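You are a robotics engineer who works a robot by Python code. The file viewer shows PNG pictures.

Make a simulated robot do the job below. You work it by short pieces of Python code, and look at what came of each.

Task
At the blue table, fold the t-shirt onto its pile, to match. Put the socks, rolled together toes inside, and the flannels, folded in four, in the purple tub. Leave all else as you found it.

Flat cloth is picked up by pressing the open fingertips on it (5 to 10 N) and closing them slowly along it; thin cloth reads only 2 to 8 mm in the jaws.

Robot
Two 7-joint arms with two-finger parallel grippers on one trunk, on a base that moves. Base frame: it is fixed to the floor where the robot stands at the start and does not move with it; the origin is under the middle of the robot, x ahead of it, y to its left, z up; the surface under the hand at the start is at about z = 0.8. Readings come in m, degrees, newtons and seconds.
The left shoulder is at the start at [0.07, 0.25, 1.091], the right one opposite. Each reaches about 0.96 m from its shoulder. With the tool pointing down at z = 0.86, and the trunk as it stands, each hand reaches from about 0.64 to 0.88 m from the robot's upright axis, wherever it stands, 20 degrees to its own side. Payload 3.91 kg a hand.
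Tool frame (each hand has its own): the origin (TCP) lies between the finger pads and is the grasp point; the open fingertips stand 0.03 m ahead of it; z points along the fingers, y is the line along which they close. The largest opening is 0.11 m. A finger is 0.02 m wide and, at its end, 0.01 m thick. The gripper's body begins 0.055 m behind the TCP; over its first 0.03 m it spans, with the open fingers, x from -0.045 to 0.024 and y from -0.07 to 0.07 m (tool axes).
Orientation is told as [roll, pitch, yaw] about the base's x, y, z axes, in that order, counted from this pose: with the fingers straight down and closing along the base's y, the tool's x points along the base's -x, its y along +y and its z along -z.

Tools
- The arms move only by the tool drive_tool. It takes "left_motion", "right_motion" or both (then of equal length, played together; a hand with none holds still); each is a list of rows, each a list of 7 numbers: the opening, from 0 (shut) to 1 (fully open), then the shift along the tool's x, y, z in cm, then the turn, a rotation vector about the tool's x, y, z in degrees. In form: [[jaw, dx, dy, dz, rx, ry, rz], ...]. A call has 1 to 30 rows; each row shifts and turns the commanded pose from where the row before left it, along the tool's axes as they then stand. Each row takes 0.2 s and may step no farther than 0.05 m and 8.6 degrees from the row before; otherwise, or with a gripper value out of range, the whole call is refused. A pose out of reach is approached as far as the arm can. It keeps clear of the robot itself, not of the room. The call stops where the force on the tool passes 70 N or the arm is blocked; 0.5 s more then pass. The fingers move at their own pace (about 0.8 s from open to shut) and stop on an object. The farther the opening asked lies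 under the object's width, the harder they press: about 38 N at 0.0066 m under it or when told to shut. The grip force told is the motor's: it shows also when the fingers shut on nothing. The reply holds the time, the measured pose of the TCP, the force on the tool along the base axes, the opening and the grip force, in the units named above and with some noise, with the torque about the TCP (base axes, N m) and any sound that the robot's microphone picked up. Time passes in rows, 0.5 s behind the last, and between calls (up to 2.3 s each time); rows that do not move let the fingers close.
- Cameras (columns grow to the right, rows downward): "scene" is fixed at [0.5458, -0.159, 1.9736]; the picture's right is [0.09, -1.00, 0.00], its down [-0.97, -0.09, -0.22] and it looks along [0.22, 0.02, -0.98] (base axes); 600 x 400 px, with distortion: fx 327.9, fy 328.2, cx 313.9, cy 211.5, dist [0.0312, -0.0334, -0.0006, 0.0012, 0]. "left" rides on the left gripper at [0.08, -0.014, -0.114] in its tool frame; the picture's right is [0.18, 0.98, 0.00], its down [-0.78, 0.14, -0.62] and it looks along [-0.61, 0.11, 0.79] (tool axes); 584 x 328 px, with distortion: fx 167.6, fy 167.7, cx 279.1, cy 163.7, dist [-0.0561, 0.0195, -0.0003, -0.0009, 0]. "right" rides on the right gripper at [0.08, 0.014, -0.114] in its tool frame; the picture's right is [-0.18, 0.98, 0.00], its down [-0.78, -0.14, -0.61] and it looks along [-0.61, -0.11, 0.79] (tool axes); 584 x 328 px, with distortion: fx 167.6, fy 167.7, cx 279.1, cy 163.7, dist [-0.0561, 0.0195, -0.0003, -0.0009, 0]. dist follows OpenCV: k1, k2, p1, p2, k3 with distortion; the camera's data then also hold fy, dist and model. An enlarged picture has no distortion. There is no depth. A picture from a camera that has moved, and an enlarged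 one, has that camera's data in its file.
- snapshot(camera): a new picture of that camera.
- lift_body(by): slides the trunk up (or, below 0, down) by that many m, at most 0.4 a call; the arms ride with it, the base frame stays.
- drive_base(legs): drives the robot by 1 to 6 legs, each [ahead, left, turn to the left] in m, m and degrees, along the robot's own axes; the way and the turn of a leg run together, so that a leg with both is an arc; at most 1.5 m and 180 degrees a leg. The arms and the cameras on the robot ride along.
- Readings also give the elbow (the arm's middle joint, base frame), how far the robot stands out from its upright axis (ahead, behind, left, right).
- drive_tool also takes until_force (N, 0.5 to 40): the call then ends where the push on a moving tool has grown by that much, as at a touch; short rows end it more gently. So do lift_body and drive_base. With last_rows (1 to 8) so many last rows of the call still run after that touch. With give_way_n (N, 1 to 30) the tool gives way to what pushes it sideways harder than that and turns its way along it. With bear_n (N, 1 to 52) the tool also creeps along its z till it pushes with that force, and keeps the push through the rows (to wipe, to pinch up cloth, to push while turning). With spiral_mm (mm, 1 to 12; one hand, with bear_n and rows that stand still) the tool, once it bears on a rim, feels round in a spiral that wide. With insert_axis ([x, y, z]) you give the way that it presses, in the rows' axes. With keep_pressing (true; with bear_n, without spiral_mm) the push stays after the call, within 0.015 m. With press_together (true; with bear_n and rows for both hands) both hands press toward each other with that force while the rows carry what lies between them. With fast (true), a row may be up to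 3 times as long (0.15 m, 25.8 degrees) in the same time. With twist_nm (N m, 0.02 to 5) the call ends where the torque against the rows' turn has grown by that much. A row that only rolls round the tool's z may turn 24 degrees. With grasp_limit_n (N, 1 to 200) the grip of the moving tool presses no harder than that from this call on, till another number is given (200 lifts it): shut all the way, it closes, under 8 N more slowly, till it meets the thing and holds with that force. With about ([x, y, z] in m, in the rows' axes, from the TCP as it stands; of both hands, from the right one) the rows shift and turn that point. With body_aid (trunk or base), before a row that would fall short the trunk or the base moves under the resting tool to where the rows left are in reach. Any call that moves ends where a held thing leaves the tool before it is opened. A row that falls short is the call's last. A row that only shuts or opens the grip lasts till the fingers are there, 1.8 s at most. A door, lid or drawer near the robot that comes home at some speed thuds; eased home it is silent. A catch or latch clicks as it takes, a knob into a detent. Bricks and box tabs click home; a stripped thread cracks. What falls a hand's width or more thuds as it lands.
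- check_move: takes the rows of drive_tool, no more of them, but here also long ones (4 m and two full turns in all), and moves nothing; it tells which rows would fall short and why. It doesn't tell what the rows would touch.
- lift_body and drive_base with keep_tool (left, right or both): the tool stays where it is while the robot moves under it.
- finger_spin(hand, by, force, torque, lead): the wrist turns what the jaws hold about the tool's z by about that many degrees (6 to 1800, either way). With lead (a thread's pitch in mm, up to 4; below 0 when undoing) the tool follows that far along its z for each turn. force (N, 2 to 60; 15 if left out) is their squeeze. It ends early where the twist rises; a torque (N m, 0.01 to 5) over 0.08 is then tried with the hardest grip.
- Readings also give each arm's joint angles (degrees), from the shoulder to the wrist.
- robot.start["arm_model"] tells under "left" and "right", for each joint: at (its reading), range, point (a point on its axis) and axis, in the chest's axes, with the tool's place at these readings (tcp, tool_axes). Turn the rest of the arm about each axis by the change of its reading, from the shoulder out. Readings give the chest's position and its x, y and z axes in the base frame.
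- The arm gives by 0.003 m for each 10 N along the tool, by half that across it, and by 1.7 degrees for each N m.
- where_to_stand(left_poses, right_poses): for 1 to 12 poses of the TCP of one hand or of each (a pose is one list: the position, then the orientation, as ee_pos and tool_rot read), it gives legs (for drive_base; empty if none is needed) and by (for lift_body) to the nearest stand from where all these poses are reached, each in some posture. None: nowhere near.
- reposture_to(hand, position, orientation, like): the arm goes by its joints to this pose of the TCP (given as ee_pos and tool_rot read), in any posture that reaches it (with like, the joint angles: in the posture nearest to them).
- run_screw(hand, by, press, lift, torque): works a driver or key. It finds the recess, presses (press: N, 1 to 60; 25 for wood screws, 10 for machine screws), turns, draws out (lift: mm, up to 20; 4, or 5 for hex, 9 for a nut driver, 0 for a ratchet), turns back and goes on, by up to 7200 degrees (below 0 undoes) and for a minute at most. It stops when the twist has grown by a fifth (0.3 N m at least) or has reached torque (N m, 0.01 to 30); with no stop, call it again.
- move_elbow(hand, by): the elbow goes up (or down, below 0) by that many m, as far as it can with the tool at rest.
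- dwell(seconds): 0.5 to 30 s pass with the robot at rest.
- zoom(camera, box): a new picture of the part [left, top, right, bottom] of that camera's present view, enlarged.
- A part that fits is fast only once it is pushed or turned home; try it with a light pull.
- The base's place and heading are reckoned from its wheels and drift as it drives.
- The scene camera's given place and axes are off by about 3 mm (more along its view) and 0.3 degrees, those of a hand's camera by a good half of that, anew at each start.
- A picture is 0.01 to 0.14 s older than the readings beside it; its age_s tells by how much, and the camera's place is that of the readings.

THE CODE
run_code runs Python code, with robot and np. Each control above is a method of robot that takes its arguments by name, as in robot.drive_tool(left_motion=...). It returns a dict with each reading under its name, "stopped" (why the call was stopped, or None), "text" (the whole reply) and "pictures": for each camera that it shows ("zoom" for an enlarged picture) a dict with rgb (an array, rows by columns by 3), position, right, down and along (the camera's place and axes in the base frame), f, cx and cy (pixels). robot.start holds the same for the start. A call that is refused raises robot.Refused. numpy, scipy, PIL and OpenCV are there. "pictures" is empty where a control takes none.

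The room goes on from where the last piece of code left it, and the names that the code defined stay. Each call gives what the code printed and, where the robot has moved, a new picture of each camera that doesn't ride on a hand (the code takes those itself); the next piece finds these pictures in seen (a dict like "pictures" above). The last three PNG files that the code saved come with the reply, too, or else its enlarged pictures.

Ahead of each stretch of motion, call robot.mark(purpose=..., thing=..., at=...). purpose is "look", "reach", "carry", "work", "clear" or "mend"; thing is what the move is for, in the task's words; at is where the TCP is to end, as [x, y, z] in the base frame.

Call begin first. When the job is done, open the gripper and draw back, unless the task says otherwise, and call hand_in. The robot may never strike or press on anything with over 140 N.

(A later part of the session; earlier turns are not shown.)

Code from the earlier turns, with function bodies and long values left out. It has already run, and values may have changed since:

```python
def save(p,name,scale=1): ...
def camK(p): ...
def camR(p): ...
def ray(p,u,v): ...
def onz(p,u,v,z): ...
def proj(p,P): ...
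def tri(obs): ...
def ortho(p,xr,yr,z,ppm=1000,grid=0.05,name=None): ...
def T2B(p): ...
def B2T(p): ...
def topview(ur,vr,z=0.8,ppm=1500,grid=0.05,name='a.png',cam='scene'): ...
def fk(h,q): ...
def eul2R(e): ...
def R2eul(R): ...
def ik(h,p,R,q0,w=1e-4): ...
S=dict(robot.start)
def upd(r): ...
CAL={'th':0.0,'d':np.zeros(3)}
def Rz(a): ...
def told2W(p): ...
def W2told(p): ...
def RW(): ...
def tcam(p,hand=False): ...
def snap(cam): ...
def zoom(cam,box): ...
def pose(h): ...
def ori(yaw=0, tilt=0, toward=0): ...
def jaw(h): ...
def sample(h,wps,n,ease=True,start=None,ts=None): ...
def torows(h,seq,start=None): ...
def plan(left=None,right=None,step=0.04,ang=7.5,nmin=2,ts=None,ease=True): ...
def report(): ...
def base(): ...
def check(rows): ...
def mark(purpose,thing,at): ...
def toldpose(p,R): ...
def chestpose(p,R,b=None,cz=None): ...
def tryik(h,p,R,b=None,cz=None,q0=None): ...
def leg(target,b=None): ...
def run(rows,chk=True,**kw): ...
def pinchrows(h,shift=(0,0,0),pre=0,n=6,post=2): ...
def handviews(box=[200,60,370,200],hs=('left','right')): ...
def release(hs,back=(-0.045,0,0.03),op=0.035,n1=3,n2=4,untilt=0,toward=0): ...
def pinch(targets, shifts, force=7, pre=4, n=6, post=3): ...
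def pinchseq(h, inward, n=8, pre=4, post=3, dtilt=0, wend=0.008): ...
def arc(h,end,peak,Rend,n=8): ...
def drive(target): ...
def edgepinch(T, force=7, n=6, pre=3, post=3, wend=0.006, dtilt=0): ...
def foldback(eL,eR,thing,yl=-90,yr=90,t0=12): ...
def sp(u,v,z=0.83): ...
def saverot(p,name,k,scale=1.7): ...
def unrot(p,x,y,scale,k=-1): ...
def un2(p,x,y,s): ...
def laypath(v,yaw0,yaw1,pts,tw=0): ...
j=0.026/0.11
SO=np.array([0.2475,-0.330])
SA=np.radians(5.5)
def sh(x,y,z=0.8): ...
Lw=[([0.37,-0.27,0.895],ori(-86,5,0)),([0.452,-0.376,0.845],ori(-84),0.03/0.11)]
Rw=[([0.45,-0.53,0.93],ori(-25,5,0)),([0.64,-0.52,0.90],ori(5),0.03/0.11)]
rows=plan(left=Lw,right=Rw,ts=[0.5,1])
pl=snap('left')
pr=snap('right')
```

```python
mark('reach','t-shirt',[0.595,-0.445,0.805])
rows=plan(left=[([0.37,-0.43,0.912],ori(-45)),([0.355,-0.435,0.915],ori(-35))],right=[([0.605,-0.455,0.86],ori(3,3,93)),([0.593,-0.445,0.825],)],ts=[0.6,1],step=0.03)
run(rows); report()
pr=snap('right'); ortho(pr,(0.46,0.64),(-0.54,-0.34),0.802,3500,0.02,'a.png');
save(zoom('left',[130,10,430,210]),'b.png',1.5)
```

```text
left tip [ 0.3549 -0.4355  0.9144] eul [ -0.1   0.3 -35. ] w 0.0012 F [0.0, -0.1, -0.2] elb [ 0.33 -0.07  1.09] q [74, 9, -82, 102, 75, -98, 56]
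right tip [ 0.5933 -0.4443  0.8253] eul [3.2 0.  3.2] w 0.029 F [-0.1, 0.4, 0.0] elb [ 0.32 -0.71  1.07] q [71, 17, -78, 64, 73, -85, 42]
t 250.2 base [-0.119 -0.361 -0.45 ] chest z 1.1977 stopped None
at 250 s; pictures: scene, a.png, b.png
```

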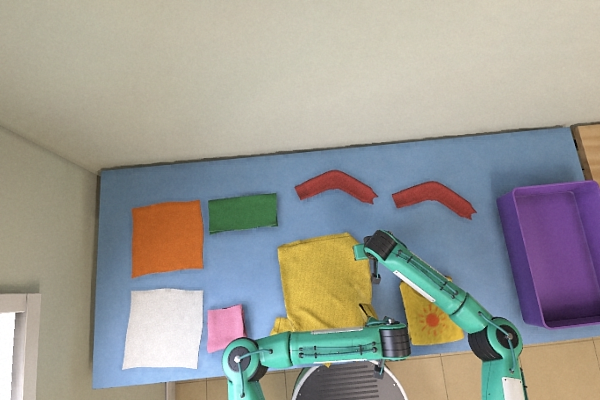

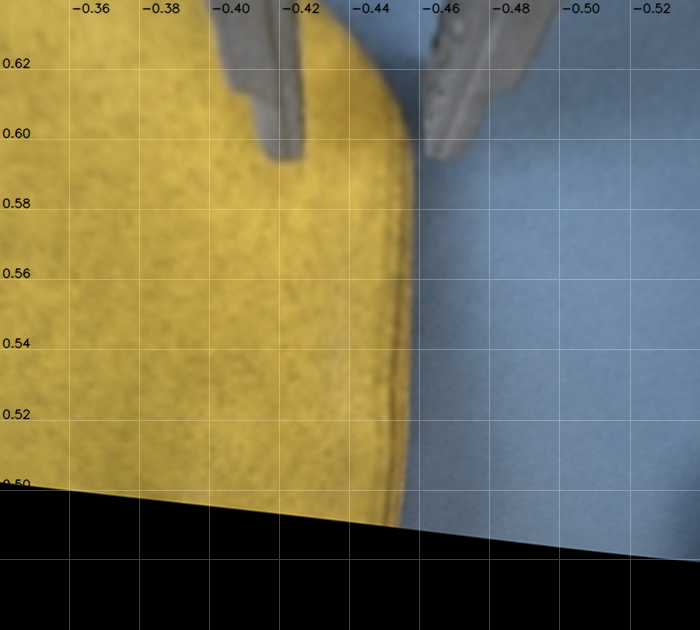

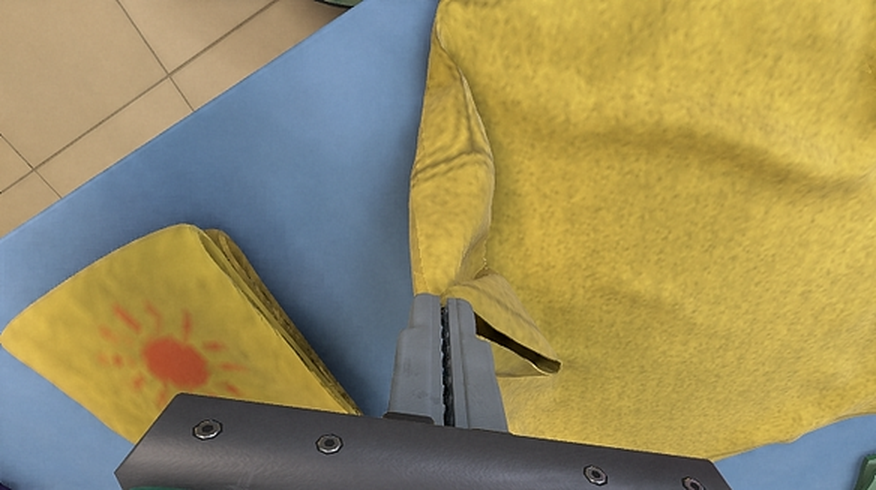

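```python
mark('work','t-shirt',[0.595,-0.435,0.80])
edgepinch({'right':([0.594,-0.4465,0.805],93)},force=6,wend=0.005)
report(); print(S['right_finger_force']); save(zoom('right',[180,40,380,190]),'a.png',1.5)
run(plan(right=[([0.593,-0.427,0.825],ori(3,0,0)),([0.592,-0.41,0.85],ori(3,4,-87))],left=[([0.354,-0.42,0.918],ori(-33)),([0.354,-0.395,0.92],ori(-31,4,-85))],step=0.02)); report()
save(zoom('right',[130,10,430,210]),'b.png',1.5)
q,raw=topview((0.24,0.74),(-0.6,-0.02),z=0.805,ppm=1400,grid=0.05,name='c.png')
```

```text
left tip [ 0.3548 -0.4355  0.9146] eul [ -0.1   0.3 -35.1] w 0.0012 F [0.2, 0.2, -0.3] elb [ 0.33 -0.07  1.09] q [74, 9, -82, 101, 75, -98, 55]
right tip [ 0.594  -0.4346  0.8022] eul [ 3.5 -0.1  2.8] w 0.0029 F [0.1, -1.0, 5.9] elb [ 0.32 -0.69  1.06] q [69, 15, -78, 61, 72, -83, 42]
t 258.6 base [-0.119 -0.361 -0.45 ] chest z 1.1975 stopped None
6.0
left tip [ 0.3542 -0.3944  0.9207] eul [ -3.3  -2.4 -30.6] w 0.0012 F [0.3, -0.4, 0.0] elb [ 0.32 -0.01  1.08] q [72, 17, -80, 109, 75, -96, 58]
right tip [ 0.5916 -0.4094  0.8475] eul [-4.2  0.3  3.3] w 0.0029 F [-0.1, 0.3, -0.5] elb [ 0.33 -0.66  1.09] q [74, 10, -80, 61, 70, -91, 46]
t 259.9 base [-0.119 -0.361 -0.45 ] chest z 1.1973 stopped None
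at 260 s; pictures: scene, a.png, b.png, c.png
```

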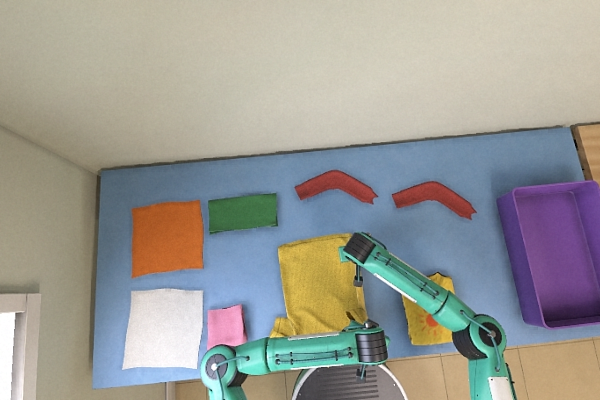

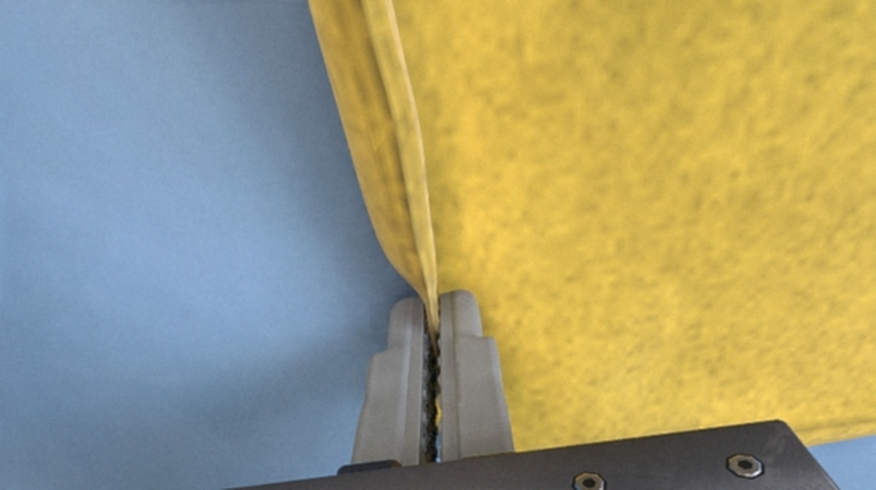

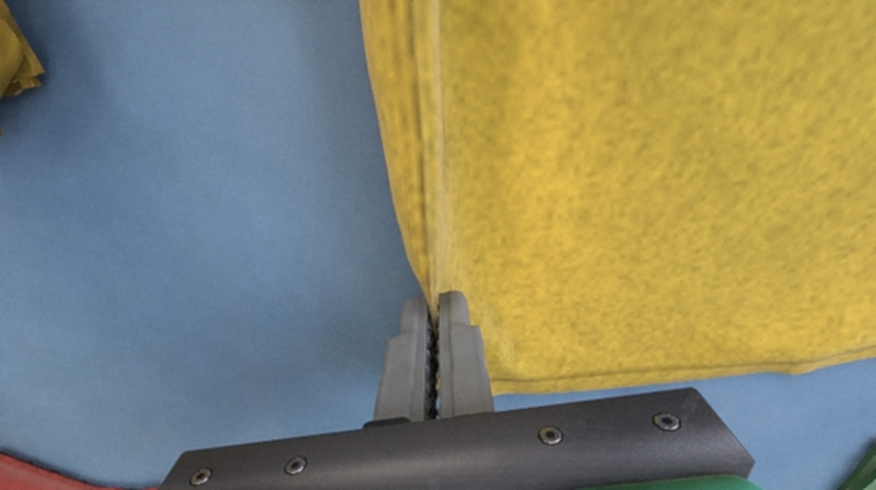

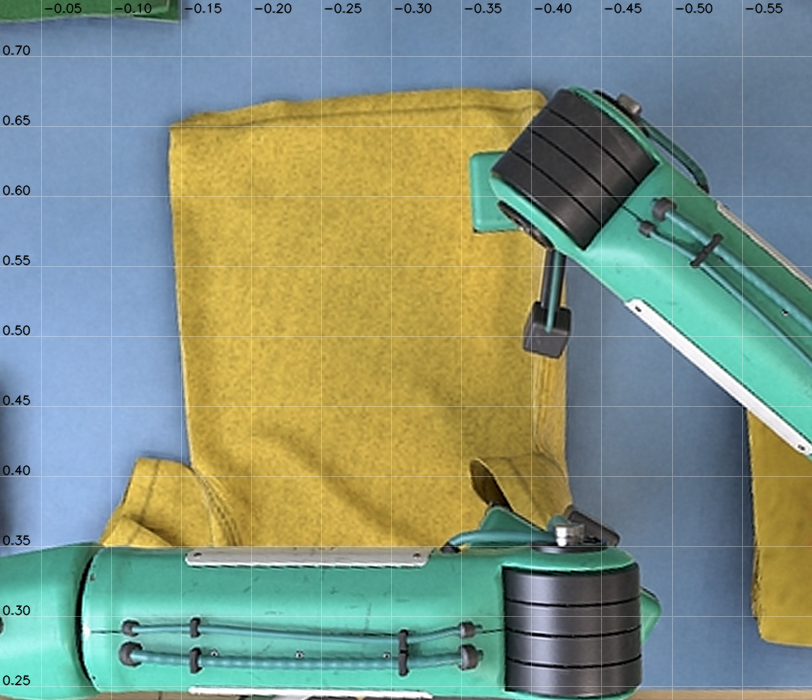

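```python
report()
mark('work','t-shirt',[0.59,-0.347,0.818])
Rw=[([0.591,-0.382,0.848],ori(3,10,-87)),([0.59,-0.359,0.836],ori(3,16,-87)),([0.59,-0.346,0.818],ori(3,21,-87))]
Lw=[([0.350,-0.35,0.905],ori(-29,14,-105)),([0.347,-0.311,0.866],ori(-28,25,-112)),([0.345,-0.293,0.82],ori(-27,33,-117))]
rows=plan(left=Lw,right=Rw,ts=[0.33,0.7,1],step=0.02); print(len(rows['left']),check(rows))
run(rows); report()
save(zoom('right',[130,10,430,210]),'a.png',1.5); save(zoom('left',[130,10,430,210]),'b.png',1.5)
q,raw=topview((0.22,0.74),(-0.6,-0.02),z=0.805,ppm=1400,grid=0.05,name='c.png')
```

```text
left tip [ 0.3542 -0.3944  0.9207] eul [ -3.3  -2.4 -30.6] w 0.0012 F [0.3, -0.4, 0.0] elb [ 0.32 -0.01  1.08] q [72, 17, -80, 109, 75, -96, 58]
right tip [ 0.5916 -0.4094  0.8475] eul [-4.2  0.3  3.3] w 0.0029 F [-0.1, 0.3, -0.5] elb [ 0.33 -0.66  1.09] q [74, 10, -80, 61, 70, -91, 46]
t 259.9 base [-0.119 -0.361 -0.45 ] chest z 1.1973 stopped None
11 every row is in reach
left tip [ 0.3451 -0.2935  0.8194] eul [-33.   -0.3 -27. ] w 0.0012 F [-1.0, -0.5, -0.2] elb [0.21 0.13 1.01] q [52, 40, -71, 107, 88, -73, 31]
right tip [ 0.5901 -0.3456  0.8181] eul [-21.   -0.2   2.7] w 0.0029 F [0.4, -0.2, -0.1] elb [ 0.33 -0.53  1.09] q [74, -9, -88, 40, 62, -96, 47]
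t 263.6 base [-0.119 -0.361 -0.45 ] chest z 1.1977 stopped None
at 264 s; pictures: scene, a.png, b.png, c.png
```

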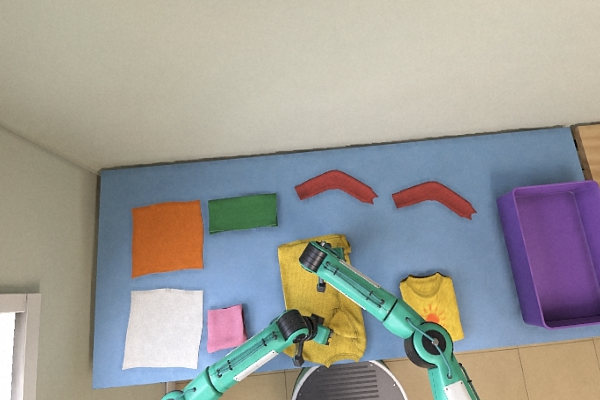

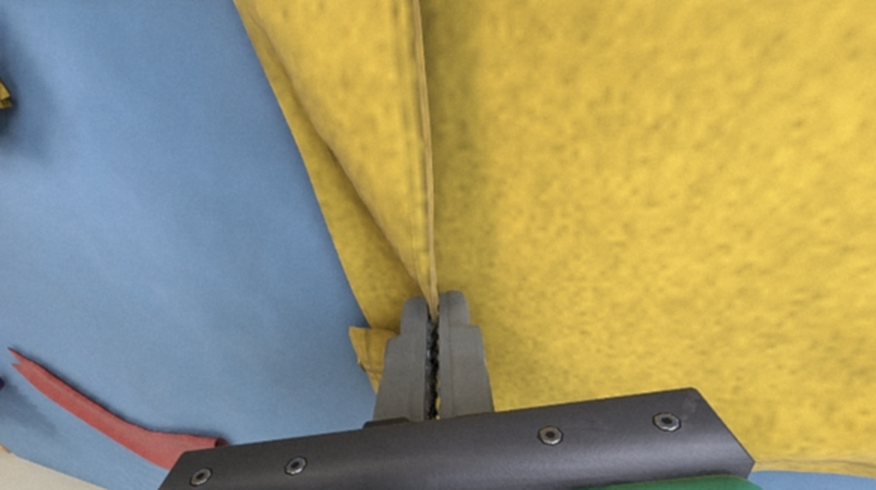

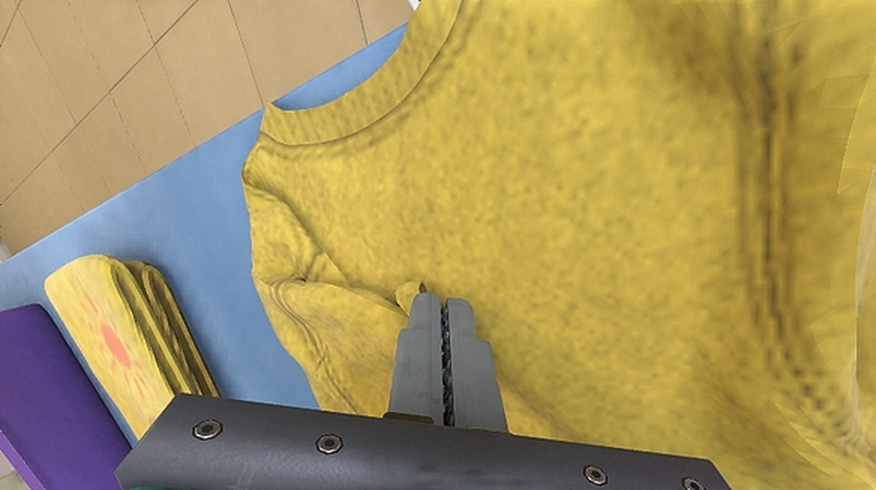

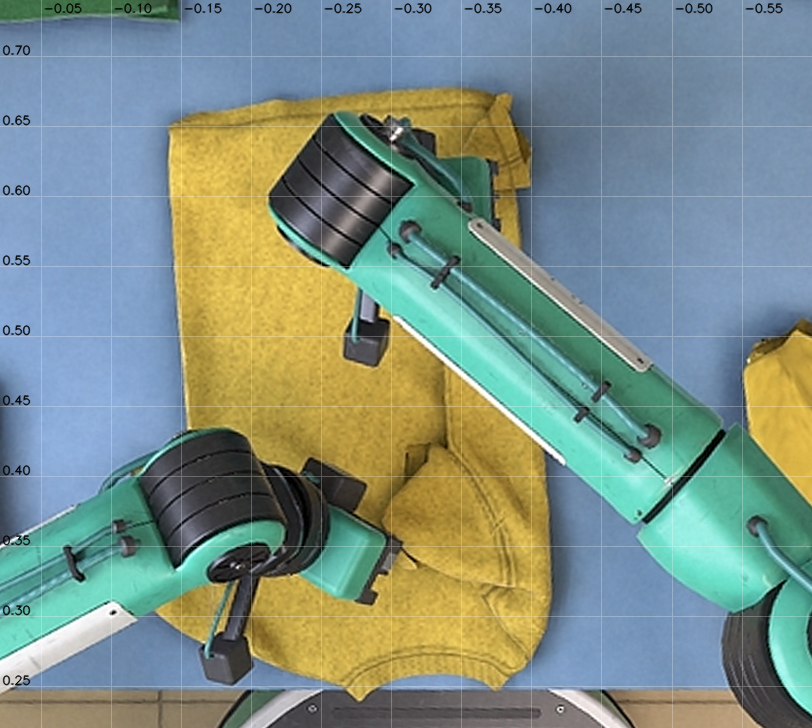

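```python
j=0.022/0.11
mark('clear','t-shirt',[0.59,-0.315,0.86])
Rw=[([0.59,-0.343,0.819],ori(3,21,-87),j),([0.59,-0.322,0.823],ori(3,16,-87)),([0.60,-0.325,0.865],ori(3,6,-87)),([0.625,-0.40,0.885],ori(-30))]
Lw=[([0.346,-0.291,0.821],ori(-27,33,-117),j),([0.356,-0.268,0.828],ori(-27,28,-117)),([0.37,-0.235,0.87],ori(-22,15,-117)),([0.44,-0.13,0.90],ori(-8,3,-117))]
rows=plan(left=Lw,right=Rw,ts=[0.2,0.42,0.65,1],nmin=14,ease=False); print(len(rows['left']),check(rows))
run(rows); report()
zr=zoom('right',[130,10,430,210]); save(zr,'a.png',1.5)
ortho(snap('right'),(0.5,0.72),(-0.45,-0.25),0.806,3500,0.02,'b.png');
q,raw=topview((0.22,0.74),(-0.6,-0.02),z=0.805,ppm=1400,grid=0.05,name='c.png')
```

```text
14 every row is in reach
left tip [ 0.4395 -0.1299  0.9003] eul [-3.   1.2 -8. ] w 0.0223 F [-0.5, -0.1, -0.2] elb [0.22 0.17 1.1 ] q [68, 48, -73, 106, 79, -93, 48]
right tip [ 0.6245 -0.4005  0.8855] eul [ -0.   -0.2 -30. ] w 0.022 F [-0.1, 0.4, -0.2] elb [ 0.34 -0.64  1.1 ] q [76, 7, -75, 53, 71, -91, 74]
t 266.8 base [-0.119 -0.361 -0.45 ] chest z 1.1972 stopped None
at 267 s; pictures: scene, a.png, b.png, c.png
```

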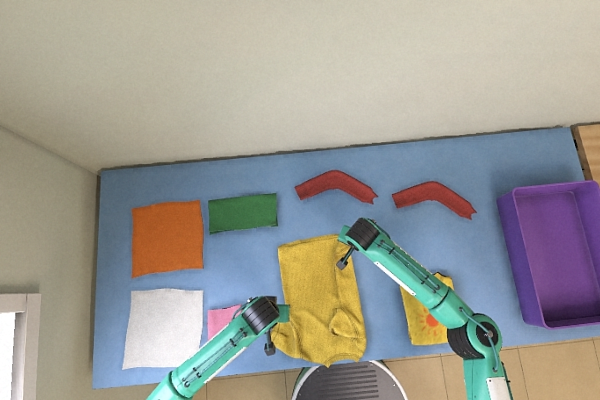

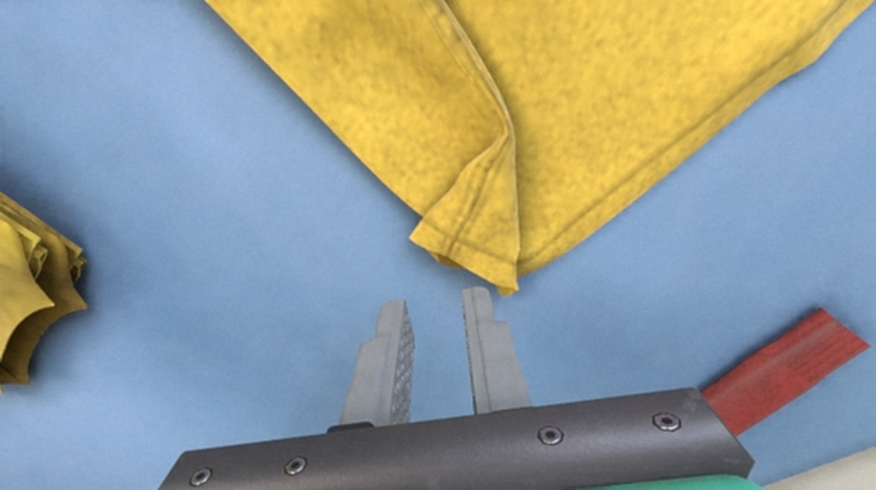

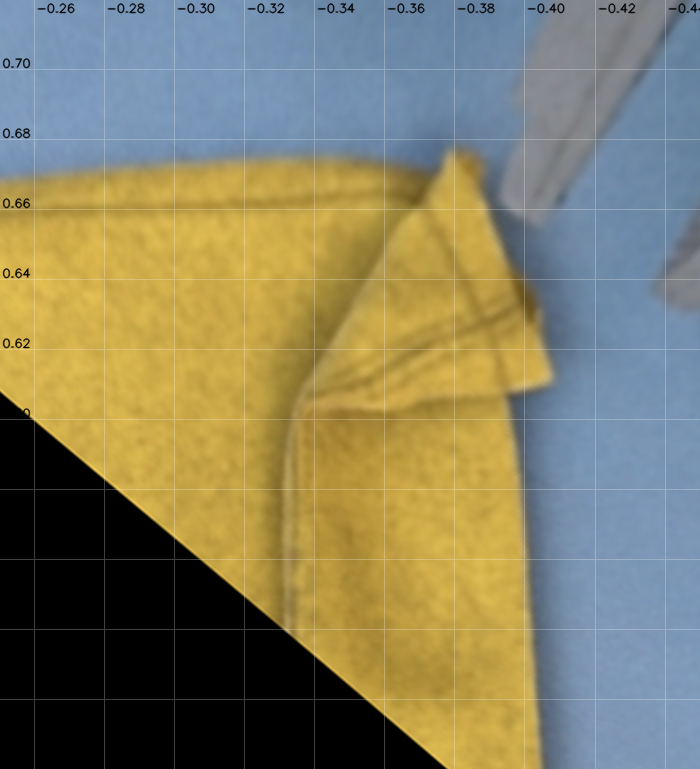

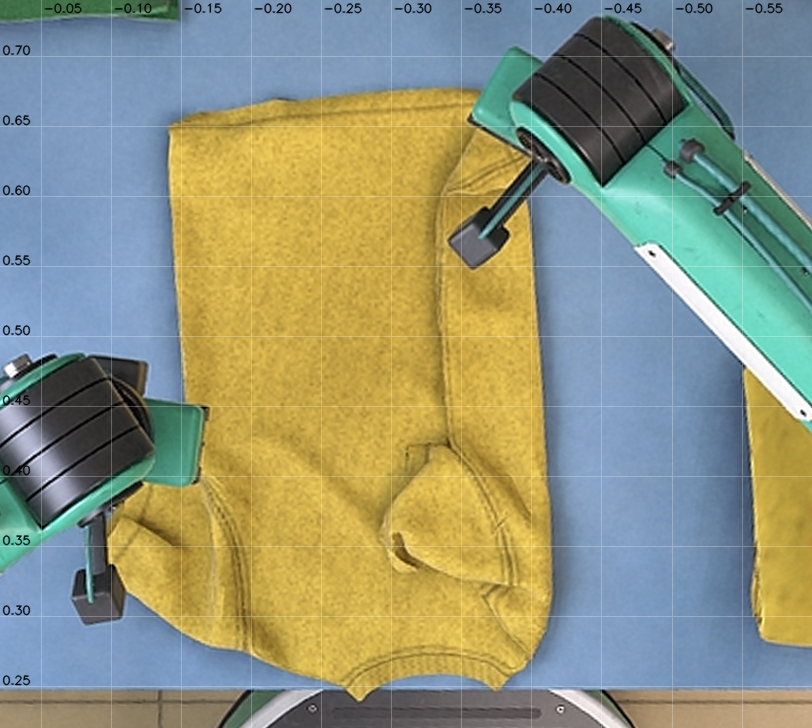

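```python
mark('mend','t-shirt',[0.617,-0.397,0.815])
rows=plan(right=[([0.615,-0.398,0.845],ori(-31),0.03/0.11)],left=[([0.50,-0.09,0.90],ori(0))],step=0.02); run(rows); report()
zr2=zoom('right',[200,50,360,170]); save(zr2,'a.png',1.7)
print(tri([(zr,410/1.5,239/1.5),(zr2,0,0)])[0]) if False else None
```

```text
left tip [ 0.5013 -0.09    0.8999] eul [-0.   0.1 -0. ] w 0.0223 F [-0.8, 0.0, -0.3] elb [0.23 0.16 1.11] q [71, 46, -74, 95, 77, -93, 47]
right tip [ 0.615  -0.3972  0.8446] eul [ -0.1   0.  -30.6] w 0.0299 F [-0.2, 0.4, 0.0] elb [ 0.33 -0.64  1.08] q [72, 7, -76, 54, 69, -89, 75]
t 268.2 base [-0.119 -0.361 -0.45 ] chest z 1.1978 stopped None
at 268 s; pictures: scene, a.png
```

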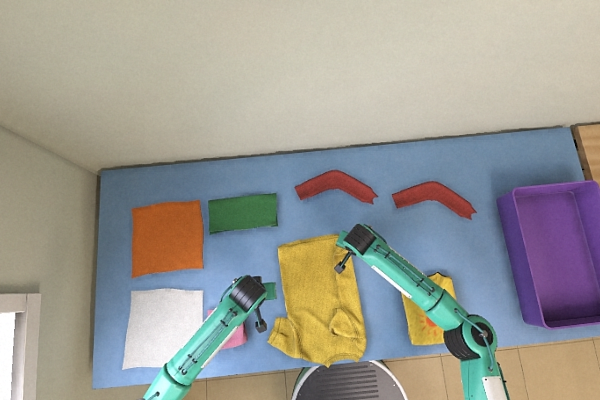

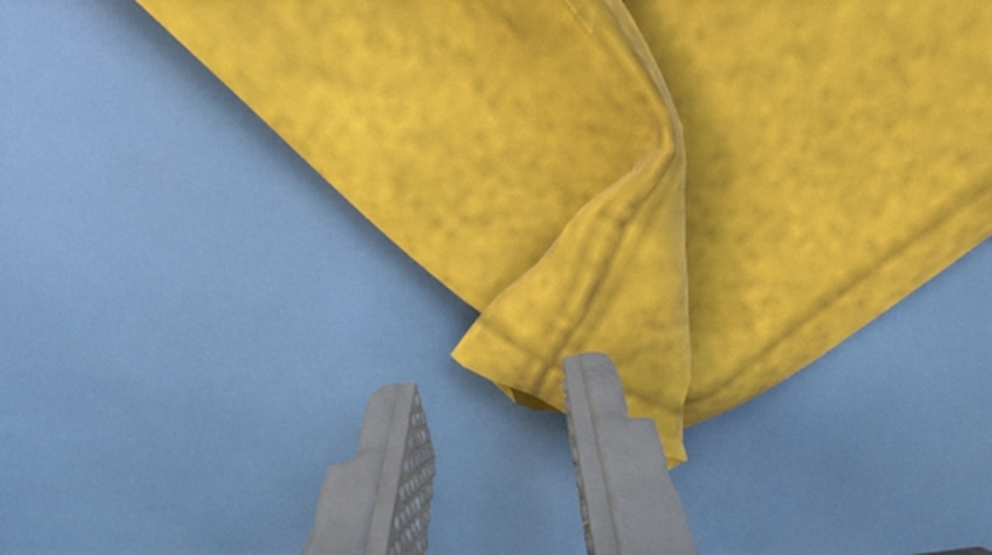

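```python
for nm,a,b_ in(('tip',(410,239),(451,355)),('apex',(508,135),(676,148)),('far',(518,290),(686,461)),('foldx',(424,216),(481,314))):
    print(nm,tri([(zr,a[0]/1.5,a[1]/1.5),(zr2,b_[0]/1.7,b_[1]/1.7)]))
for z in(0.805,0.815,0.825): print(z,onz(zr2,451/1.7,355/1.7,z).round(4),onz(zr,410/1.5,239/1.5,z).round(4))
```

```text
tip (array([ 0.61195404, -0.40789888,  0.80612325]), [0.0003391801245234963, 0.00033918012452326796])
apex (array([ 0.60146251, -0.33866282,  0.82846999]), [0.00012169805799331352, 0.00012169805799339942])
far (array([ 0.67128507, -0.37698187,  0.81816827]), [0.0002142458086197603, 0.00021424580861974934])
foldx (array([ 0.60525737, -0.3913733 ,  0.81792168]), [0.0004084068397123495, 0.0004084068397125859])
0.805 [ 0.6121 -0.4086  0.805 ] [ 0.6124 -0.4079  0.805 ]
0.815 [ 0.6089 -0.405   0.815 ] [ 0.6102 -0.4053  0.815 ]
0.825 [ 0.6058 -0.4015  0.825 ] [ 0.608  -0.4026  0.825 ]
at 268 s; pictures: none, as the robot has not moved
```

```python
Rr=ori(-31,24,59)
run(plan(right=[([0.613,-0.405,0.822],Rr),([0.615,-0.403,0.8098],)],step=0.012))
p,R=pose('right'); y=R[:,1]*np.sign(R[:,1]@np.array([0.515,0.857,0])); w0=0.03; Pin=p+y*w0/2
seq=[(Pin+np.array([0,0,0.004*s])-y*max(w0*(1-s),0.003)/2,R,w0*(1-s)/0.11) for s in np.arange(1,7)/6]; seq+=[seq[-1]]*3
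run({'right':torows('right',seq)},chk=False); report(); print(S['right_finger_force'])
run(plan(right=[([0.632,-0.378,0.848],ori(-31,8,59))],step=0.015))
save(zoom('right',[200,50,360,170]),'a.png',1.7)
```

```text
left tip [ 0.5011 -0.0902  0.9001] eul [-0.   0.1 -0. ] w 0.0223 F [-0.6, 0.4, -0.2] elb [0.23 0.16 1.11] q [71, 46, -74, 95, 77, -93, 47]
right tip [ 0.6217 -0.393   0.8194] eul [ 23.9   0.1 -31. ] w 0.0014 F [-0.9, 0.3, 0.0] elb [ 0.3  -0.72  1.03] q [63, 18, -69, 68, 68, -67, 74]
t 272.3 base [-0.119 -0.361 -0.45 ] chest z 1.1971 stopped None
38.5
at 274 s; pictures: scene, a.png
```

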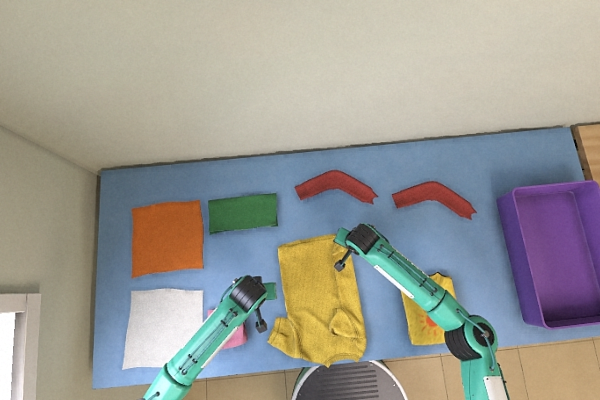

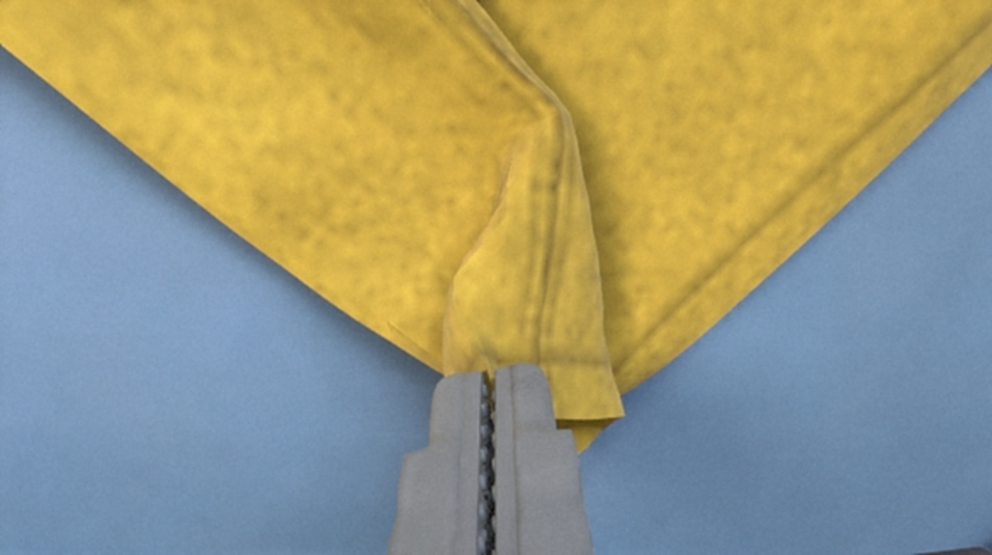

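```python
mark('mend','t-shirt',[0.668,-0.335,0.82])
run(plan(right=[([0.652,-0.355,0.848],ori(-31,4,239)),([0.668,-0.334,0.822],ori(-31,12,239))],step=0.015))
save(zoom('right',[200,50,360,170]),'a.png',1.5)
j=0.025/0.11
mark('clear','t-shirt',[0.675,-0.32,0.865])
run(plan(right=[([0.669,-0.332,0.822],ori(-31,12,239),j),([0.677,-0.318,0.829],ori(-31,8,239)),([0.66,-0.325,0.87],ori(-28,0,239))],ts=[0.35,0.65,1],nmin=8,ease=False))
save(zoom('right',[170,30,390,190]),'b.png',1.5)
q,raw=topview((0.22,0.74),(-0.6,-0.02),z=0.805,ppm=1400,grid=0.05,name='c.png')
```

```text
Traceback (most recent call last):
  File "code90", line 3, in <module>
    run(plan(right=[([0.652,-0.355,0.848],ori(-31,4,239)),([0.668,-0.334,0.822],ori(-31,12,239))],step=0.015))
    ~~~^^^^^^^^^^^^^^^^^^^^^^^^^^^^^^^^^^^^^^^^^^^^^^^^^^^^^^^^^^^^^^^^^^^^^^^^^^^^^^^^^^^^^^^^^^^^^^^^^^^^^^^
  File "code12", line 9, in run
    if 'every row is in reach' not in t: raise RuntimeError(t)
                                         ^^^^^^^^^^^^^^^^^^^^^
RuntimeError: right hand would fall short: row 5, 6, 7, 8 (row 5: the arm is stretched; short by 0.004 m and 1.0 degrees; no clear posture reaches the last pose from here; it does with the base 0.1 m ahead and 0.0 to the left and the trunk moved by -0.15; with body_aid the robot looks for a place from which the rows are in reach)
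at 274 s; pictures: scene
```

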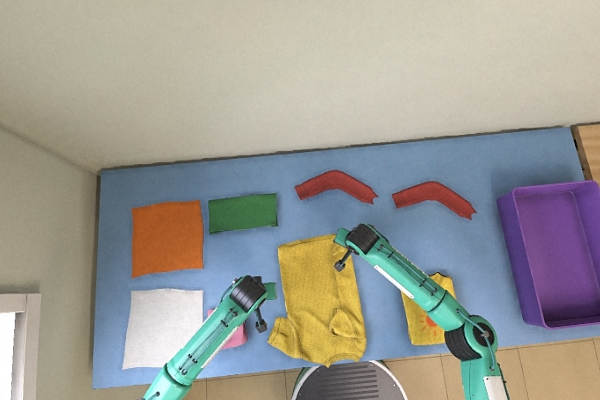

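```python
mark('mend','t-shirt',[0.668,-0.335,0.82])
Rr=ori(-31,10,59)
run(plan(right=[([0.652,-0.355,0.848],Rr),([0.667,-0.334,0.822],Rr)],step=0.015))
save(zoom('right',[200,50,360,170]),'a.png',1.5)
j=0.025/0.11
mark('clear','t-shirt',[0.66,-0.325,0.87])
run(plan(right=[([0.668,-0.332,0.822],Rr,j),([0.676,-0.318,0.829],ori(-31,14,59)),([0.66,-0.325,0.87],ori(-28,8,59))],ts=[0.35,0.65,1],nmin=8,ease=False))
save(zoom('right',[170,30,390,190]),'b.png',1.5)
q,raw=topview((0.22,0.74),(-0.6,-0.02),z=0.805,ppm=1400,grid=0.05,name='c.png')
```

```text
at 277 s; pictures: scene, a.png, b.png, c.png
```

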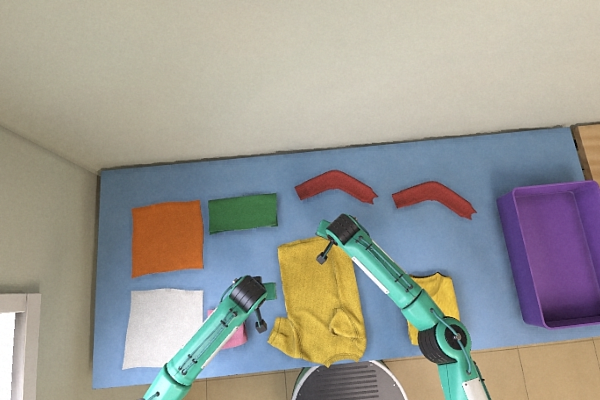

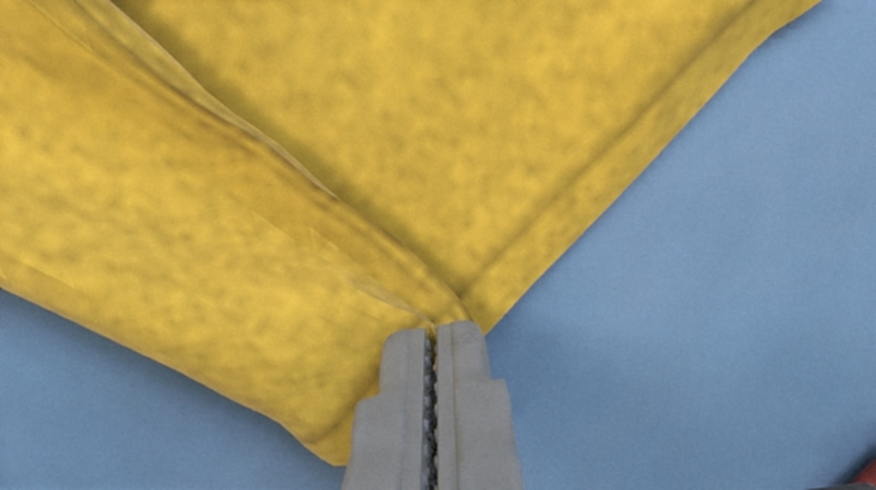

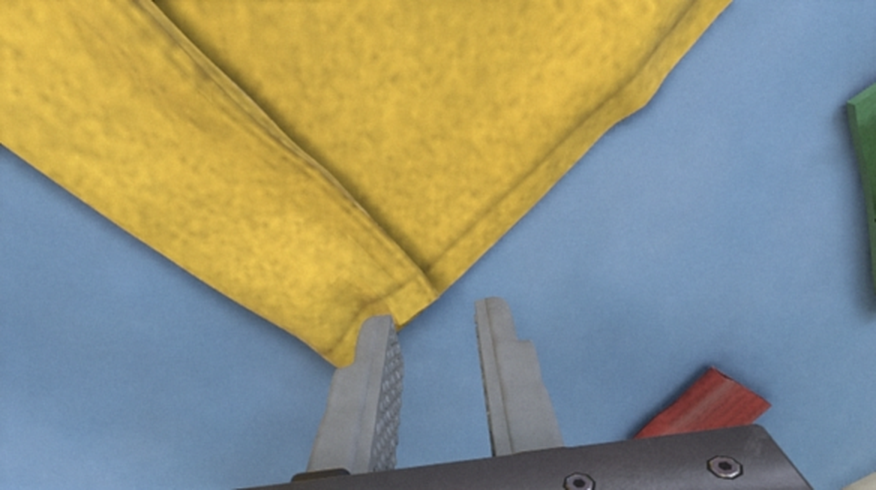

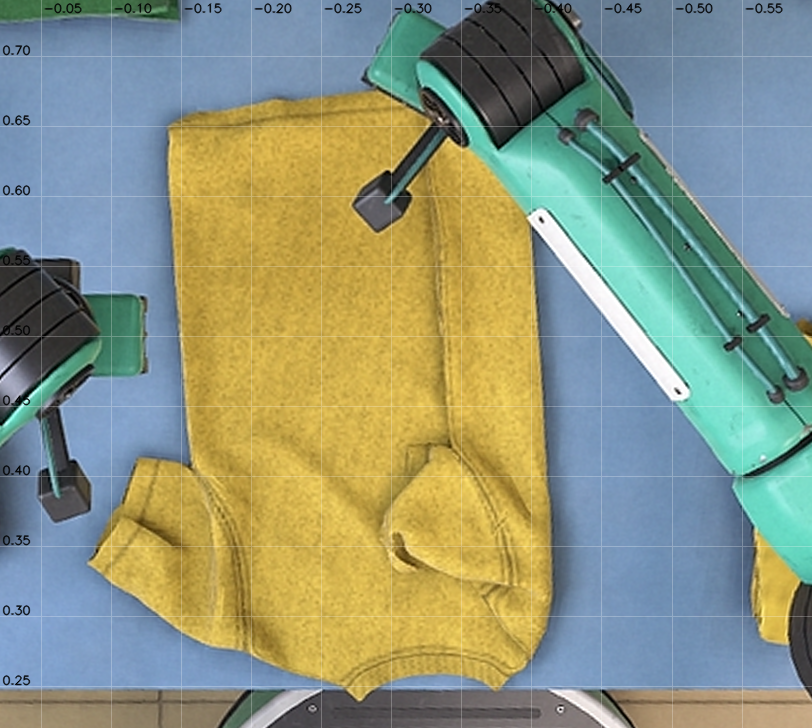

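```python
OP=0.029
pR=np.array([0.344,-0.103,0.835]); pL=np.array([0.633,-0.154,0.835])
mark('reach','t-shirt',pR)
rows=plan(right=[([0.47,-0.30,0.90],ori(-28,4,59)),([0.36,-0.15,0.875],ori(-28)),(pR,ori(-28,2,242),OP/0.11)],
          left=[([0.61,-0.09,0.895],ori(1)),([0.63,-0.14,0.865],ori(2)),(pL,ori(2,2,-88),OP/0.11)],ts=[0.42,0.82,1],step=0.035)
print(len(rows['left']),check(rows)); run(rows); report()
ortho(snap('right'),(0.27,0.43),(-0.22,-0.02),0.803,3500,0.02,'a.png'); ortho(snap('left'),(0.54,0.70),(-0.26,-0.06),0.803,3500,0.02,'b.png');
```

```text
20 every row is in reach
left tip [ 0.6333 -0.1546  0.8357] eul [-1.6 -0.1  1.8] w 0.0293 F [0.1, -0.2, 0.2] elb [0.31 0.03 1.09] q [72, 24, -75, 58, 73, -86, 35]
right tip [ 0.3419 -0.1043  0.8349] eul [ -2.    0.  -27.8] w 0.0284 F [-0.1, 0.3, -0.1] elb [ 0.29 -0.47  1.04] q [65, -18, -84, 69, 64, -95, 113]
t 281.9 base [-0.119 -0.361 -0.45 ] chest z 1.1981 stopped None
at 282 s; pictures: scene, a.png, b.png
```

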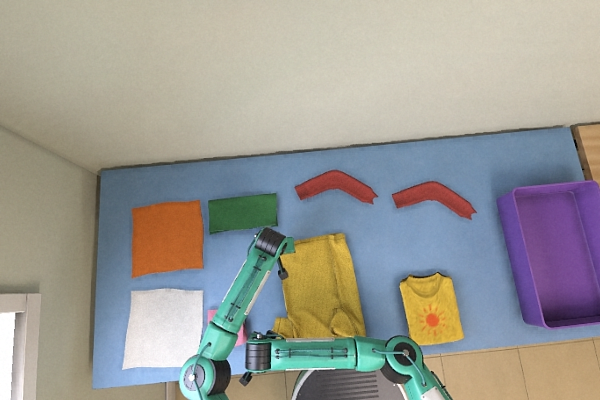

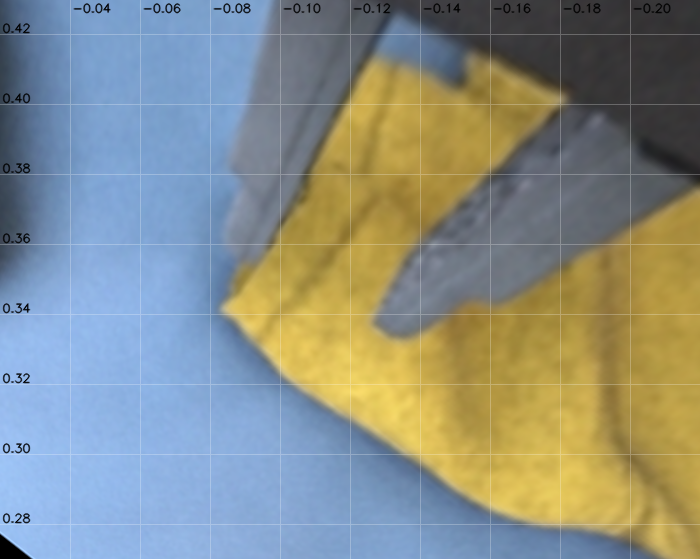

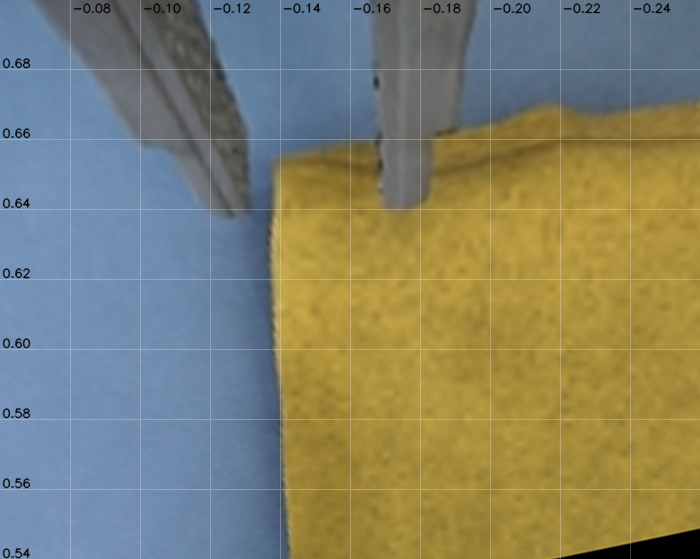

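```python
mark('work','t-shirt',[0.345,-0.11,0.80])
edgepinch({'right':([0.3505,-0.0995,0.805],242),'left':([0.634,-0.1495,0.804],-88)},force=6,wend=0.004)
report(); print(S['left_finger_force'],S['right_finger_force'])
Rw=[([0.346,-0.135,0.862],ori(-15)),([0.347,-0.19,0.908],ori(-3,3,100))]
Lw=[([0.634,-0.172,0.83],ori(2)),([0.634,-0.195,0.85],ori(2,2,92))]
run(plan(left=Lw,right=Rw,ts=[0.5,1],step=0.022)); report()
save(zoom('right',[130,10,430,210]),'a.png',1.5); save(zoom('left',[130,10,430,210]),'b.png',1.5)
q,raw=topview((0.22,0.74),(-0.6,-0.02),z=0.805,ppm=1400,grid=0.05,name='c.png')
```

```text
left tip [ 0.6346 -0.1612  0.8012] eul [-1.9 -0.1  1.8] w 0.0038 F [-1.5, 1.0, 5.9] elb [0.31 0.02 1.07] q [69, 22, -75, 55, 72, -83, 33]
right tip [ 0.3454 -0.1095  0.8009] eul [ -2.   -0.1 -27.7] w 0.0043 F [0.3, 2.0, 6.0] elb [ 0.28 -0.47  1.03] q [63, -18, -86, 67, 62, -92, 111]
t 290.3 base [-0.119 -0.361 -0.45 ] chest z 1.1983 stopped None
6.4 4.4
left tip [ 0.6334 -0.1953  0.848 ] eul [ 1.9 -0.3  2.2] w 0.0035 F [-0.5, 0.0, -0.1] elb [0.32 0.   1.09] q [73, 19, -75, 58, 70, -89, 39]
right tip [ 0.347  -0.1916  0.9059] eul [ 3.   1.  -3.3] w 0.0026 F [-0.1, 0.8, -0.5] elb [ 0.32 -0.57  1.06] q [70, -3, -80, 91, 70, -98, 93]
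t 292.4 base [-0.119 -0.361 -0.45 ] chest z 1.1973 stopped None
at 293 s; pictures: scene, a.png, b.png, c.png
```

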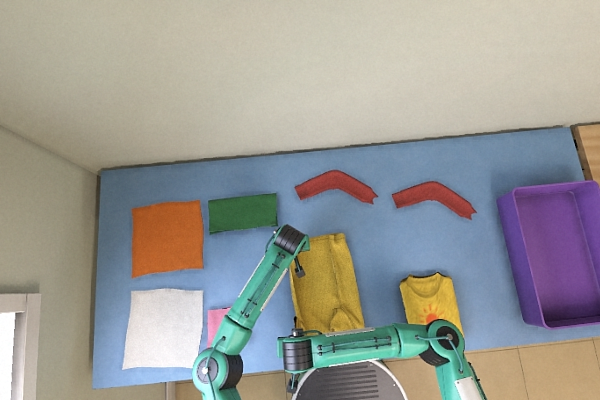

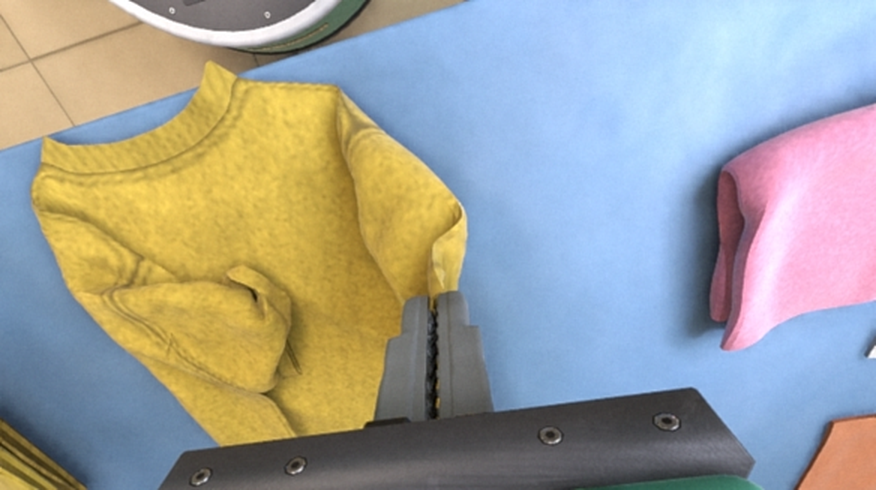

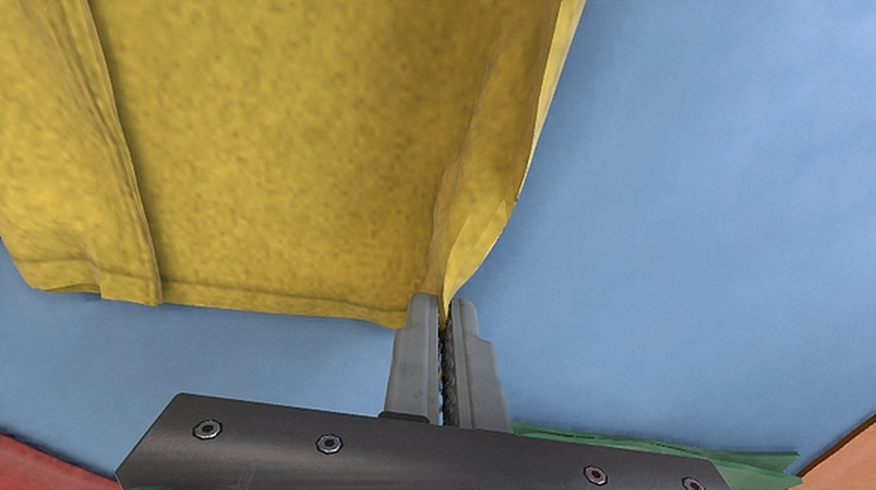

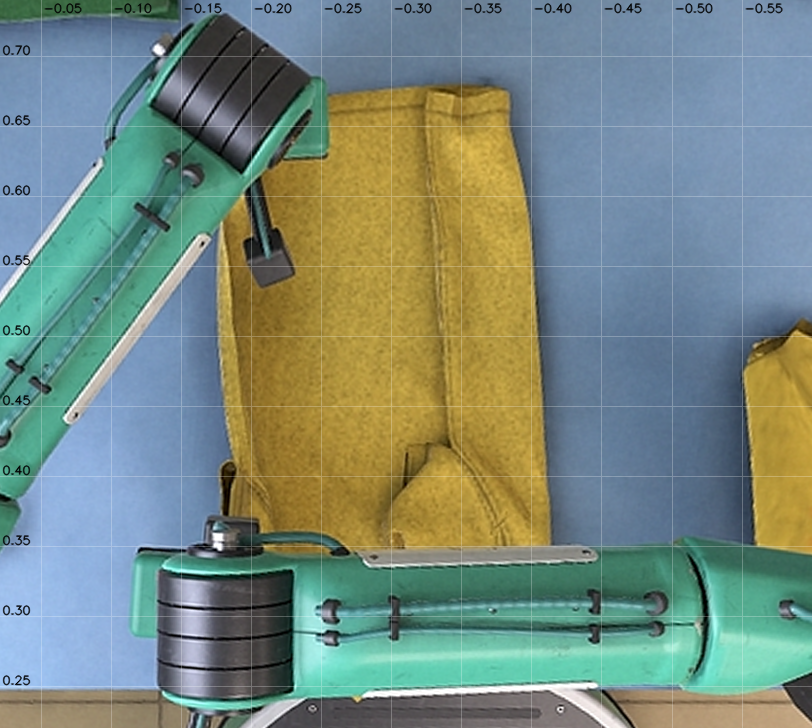

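```python
mark('work','t-shirt',[0.348,-0.36,0.832])
Rw=[([0.347,-0.25,0.92],ori(10,10,105)),([0.347,-0.315,0.892],ori(22,22,115)),([0.347,-0.362,0.834],ori(32,33,122))]
Lw=[([0.635,-0.222,0.853],ori(2,6,92)),([0.636,-0.252,0.842],ori(2,11,92)),([0.637,-0.268,0.819],ori(2,15,92))]
rows=plan(left=Lw,right=Rw,ts=[0.3,0.65,1],step=0.022); print(check(rows)); run(rows); report()
save(zoom('right',[130,10,430,210]),'a.png',1.5); save(zoom('left',[130,10,430,210]),'b.png',1.5)
q,raw=topview((0.22,0.74),(-0.6,-0.02),z=0.805,ppm=1400,grid=0.05,name='c.png')
```

```text
every row is in reach
left tip [ 0.6376 -0.2679  0.8183] eul [15.1  0.1  1.8] w 0.0035 F [0.3, 0.0, 0.0] elb [ 0.34 -0.11  1.09] q [74, 3, -82, 41, 62, -92, 41]
right tip [ 0.3486 -0.3611  0.8338] eul [32.6 -0.1 32.1] w 0.0026 F [-0.7, 1.0, 0.1] elb [ 0.24 -0.79  0.99] q [53, 29, -70, 103, 86, -78, 32]
t 296.5 base [-0.119 -0.361 -0.45 ] chest z 1.197 stopped None
at 297 s; pictures: scene, a.png, b.png, c.png
```

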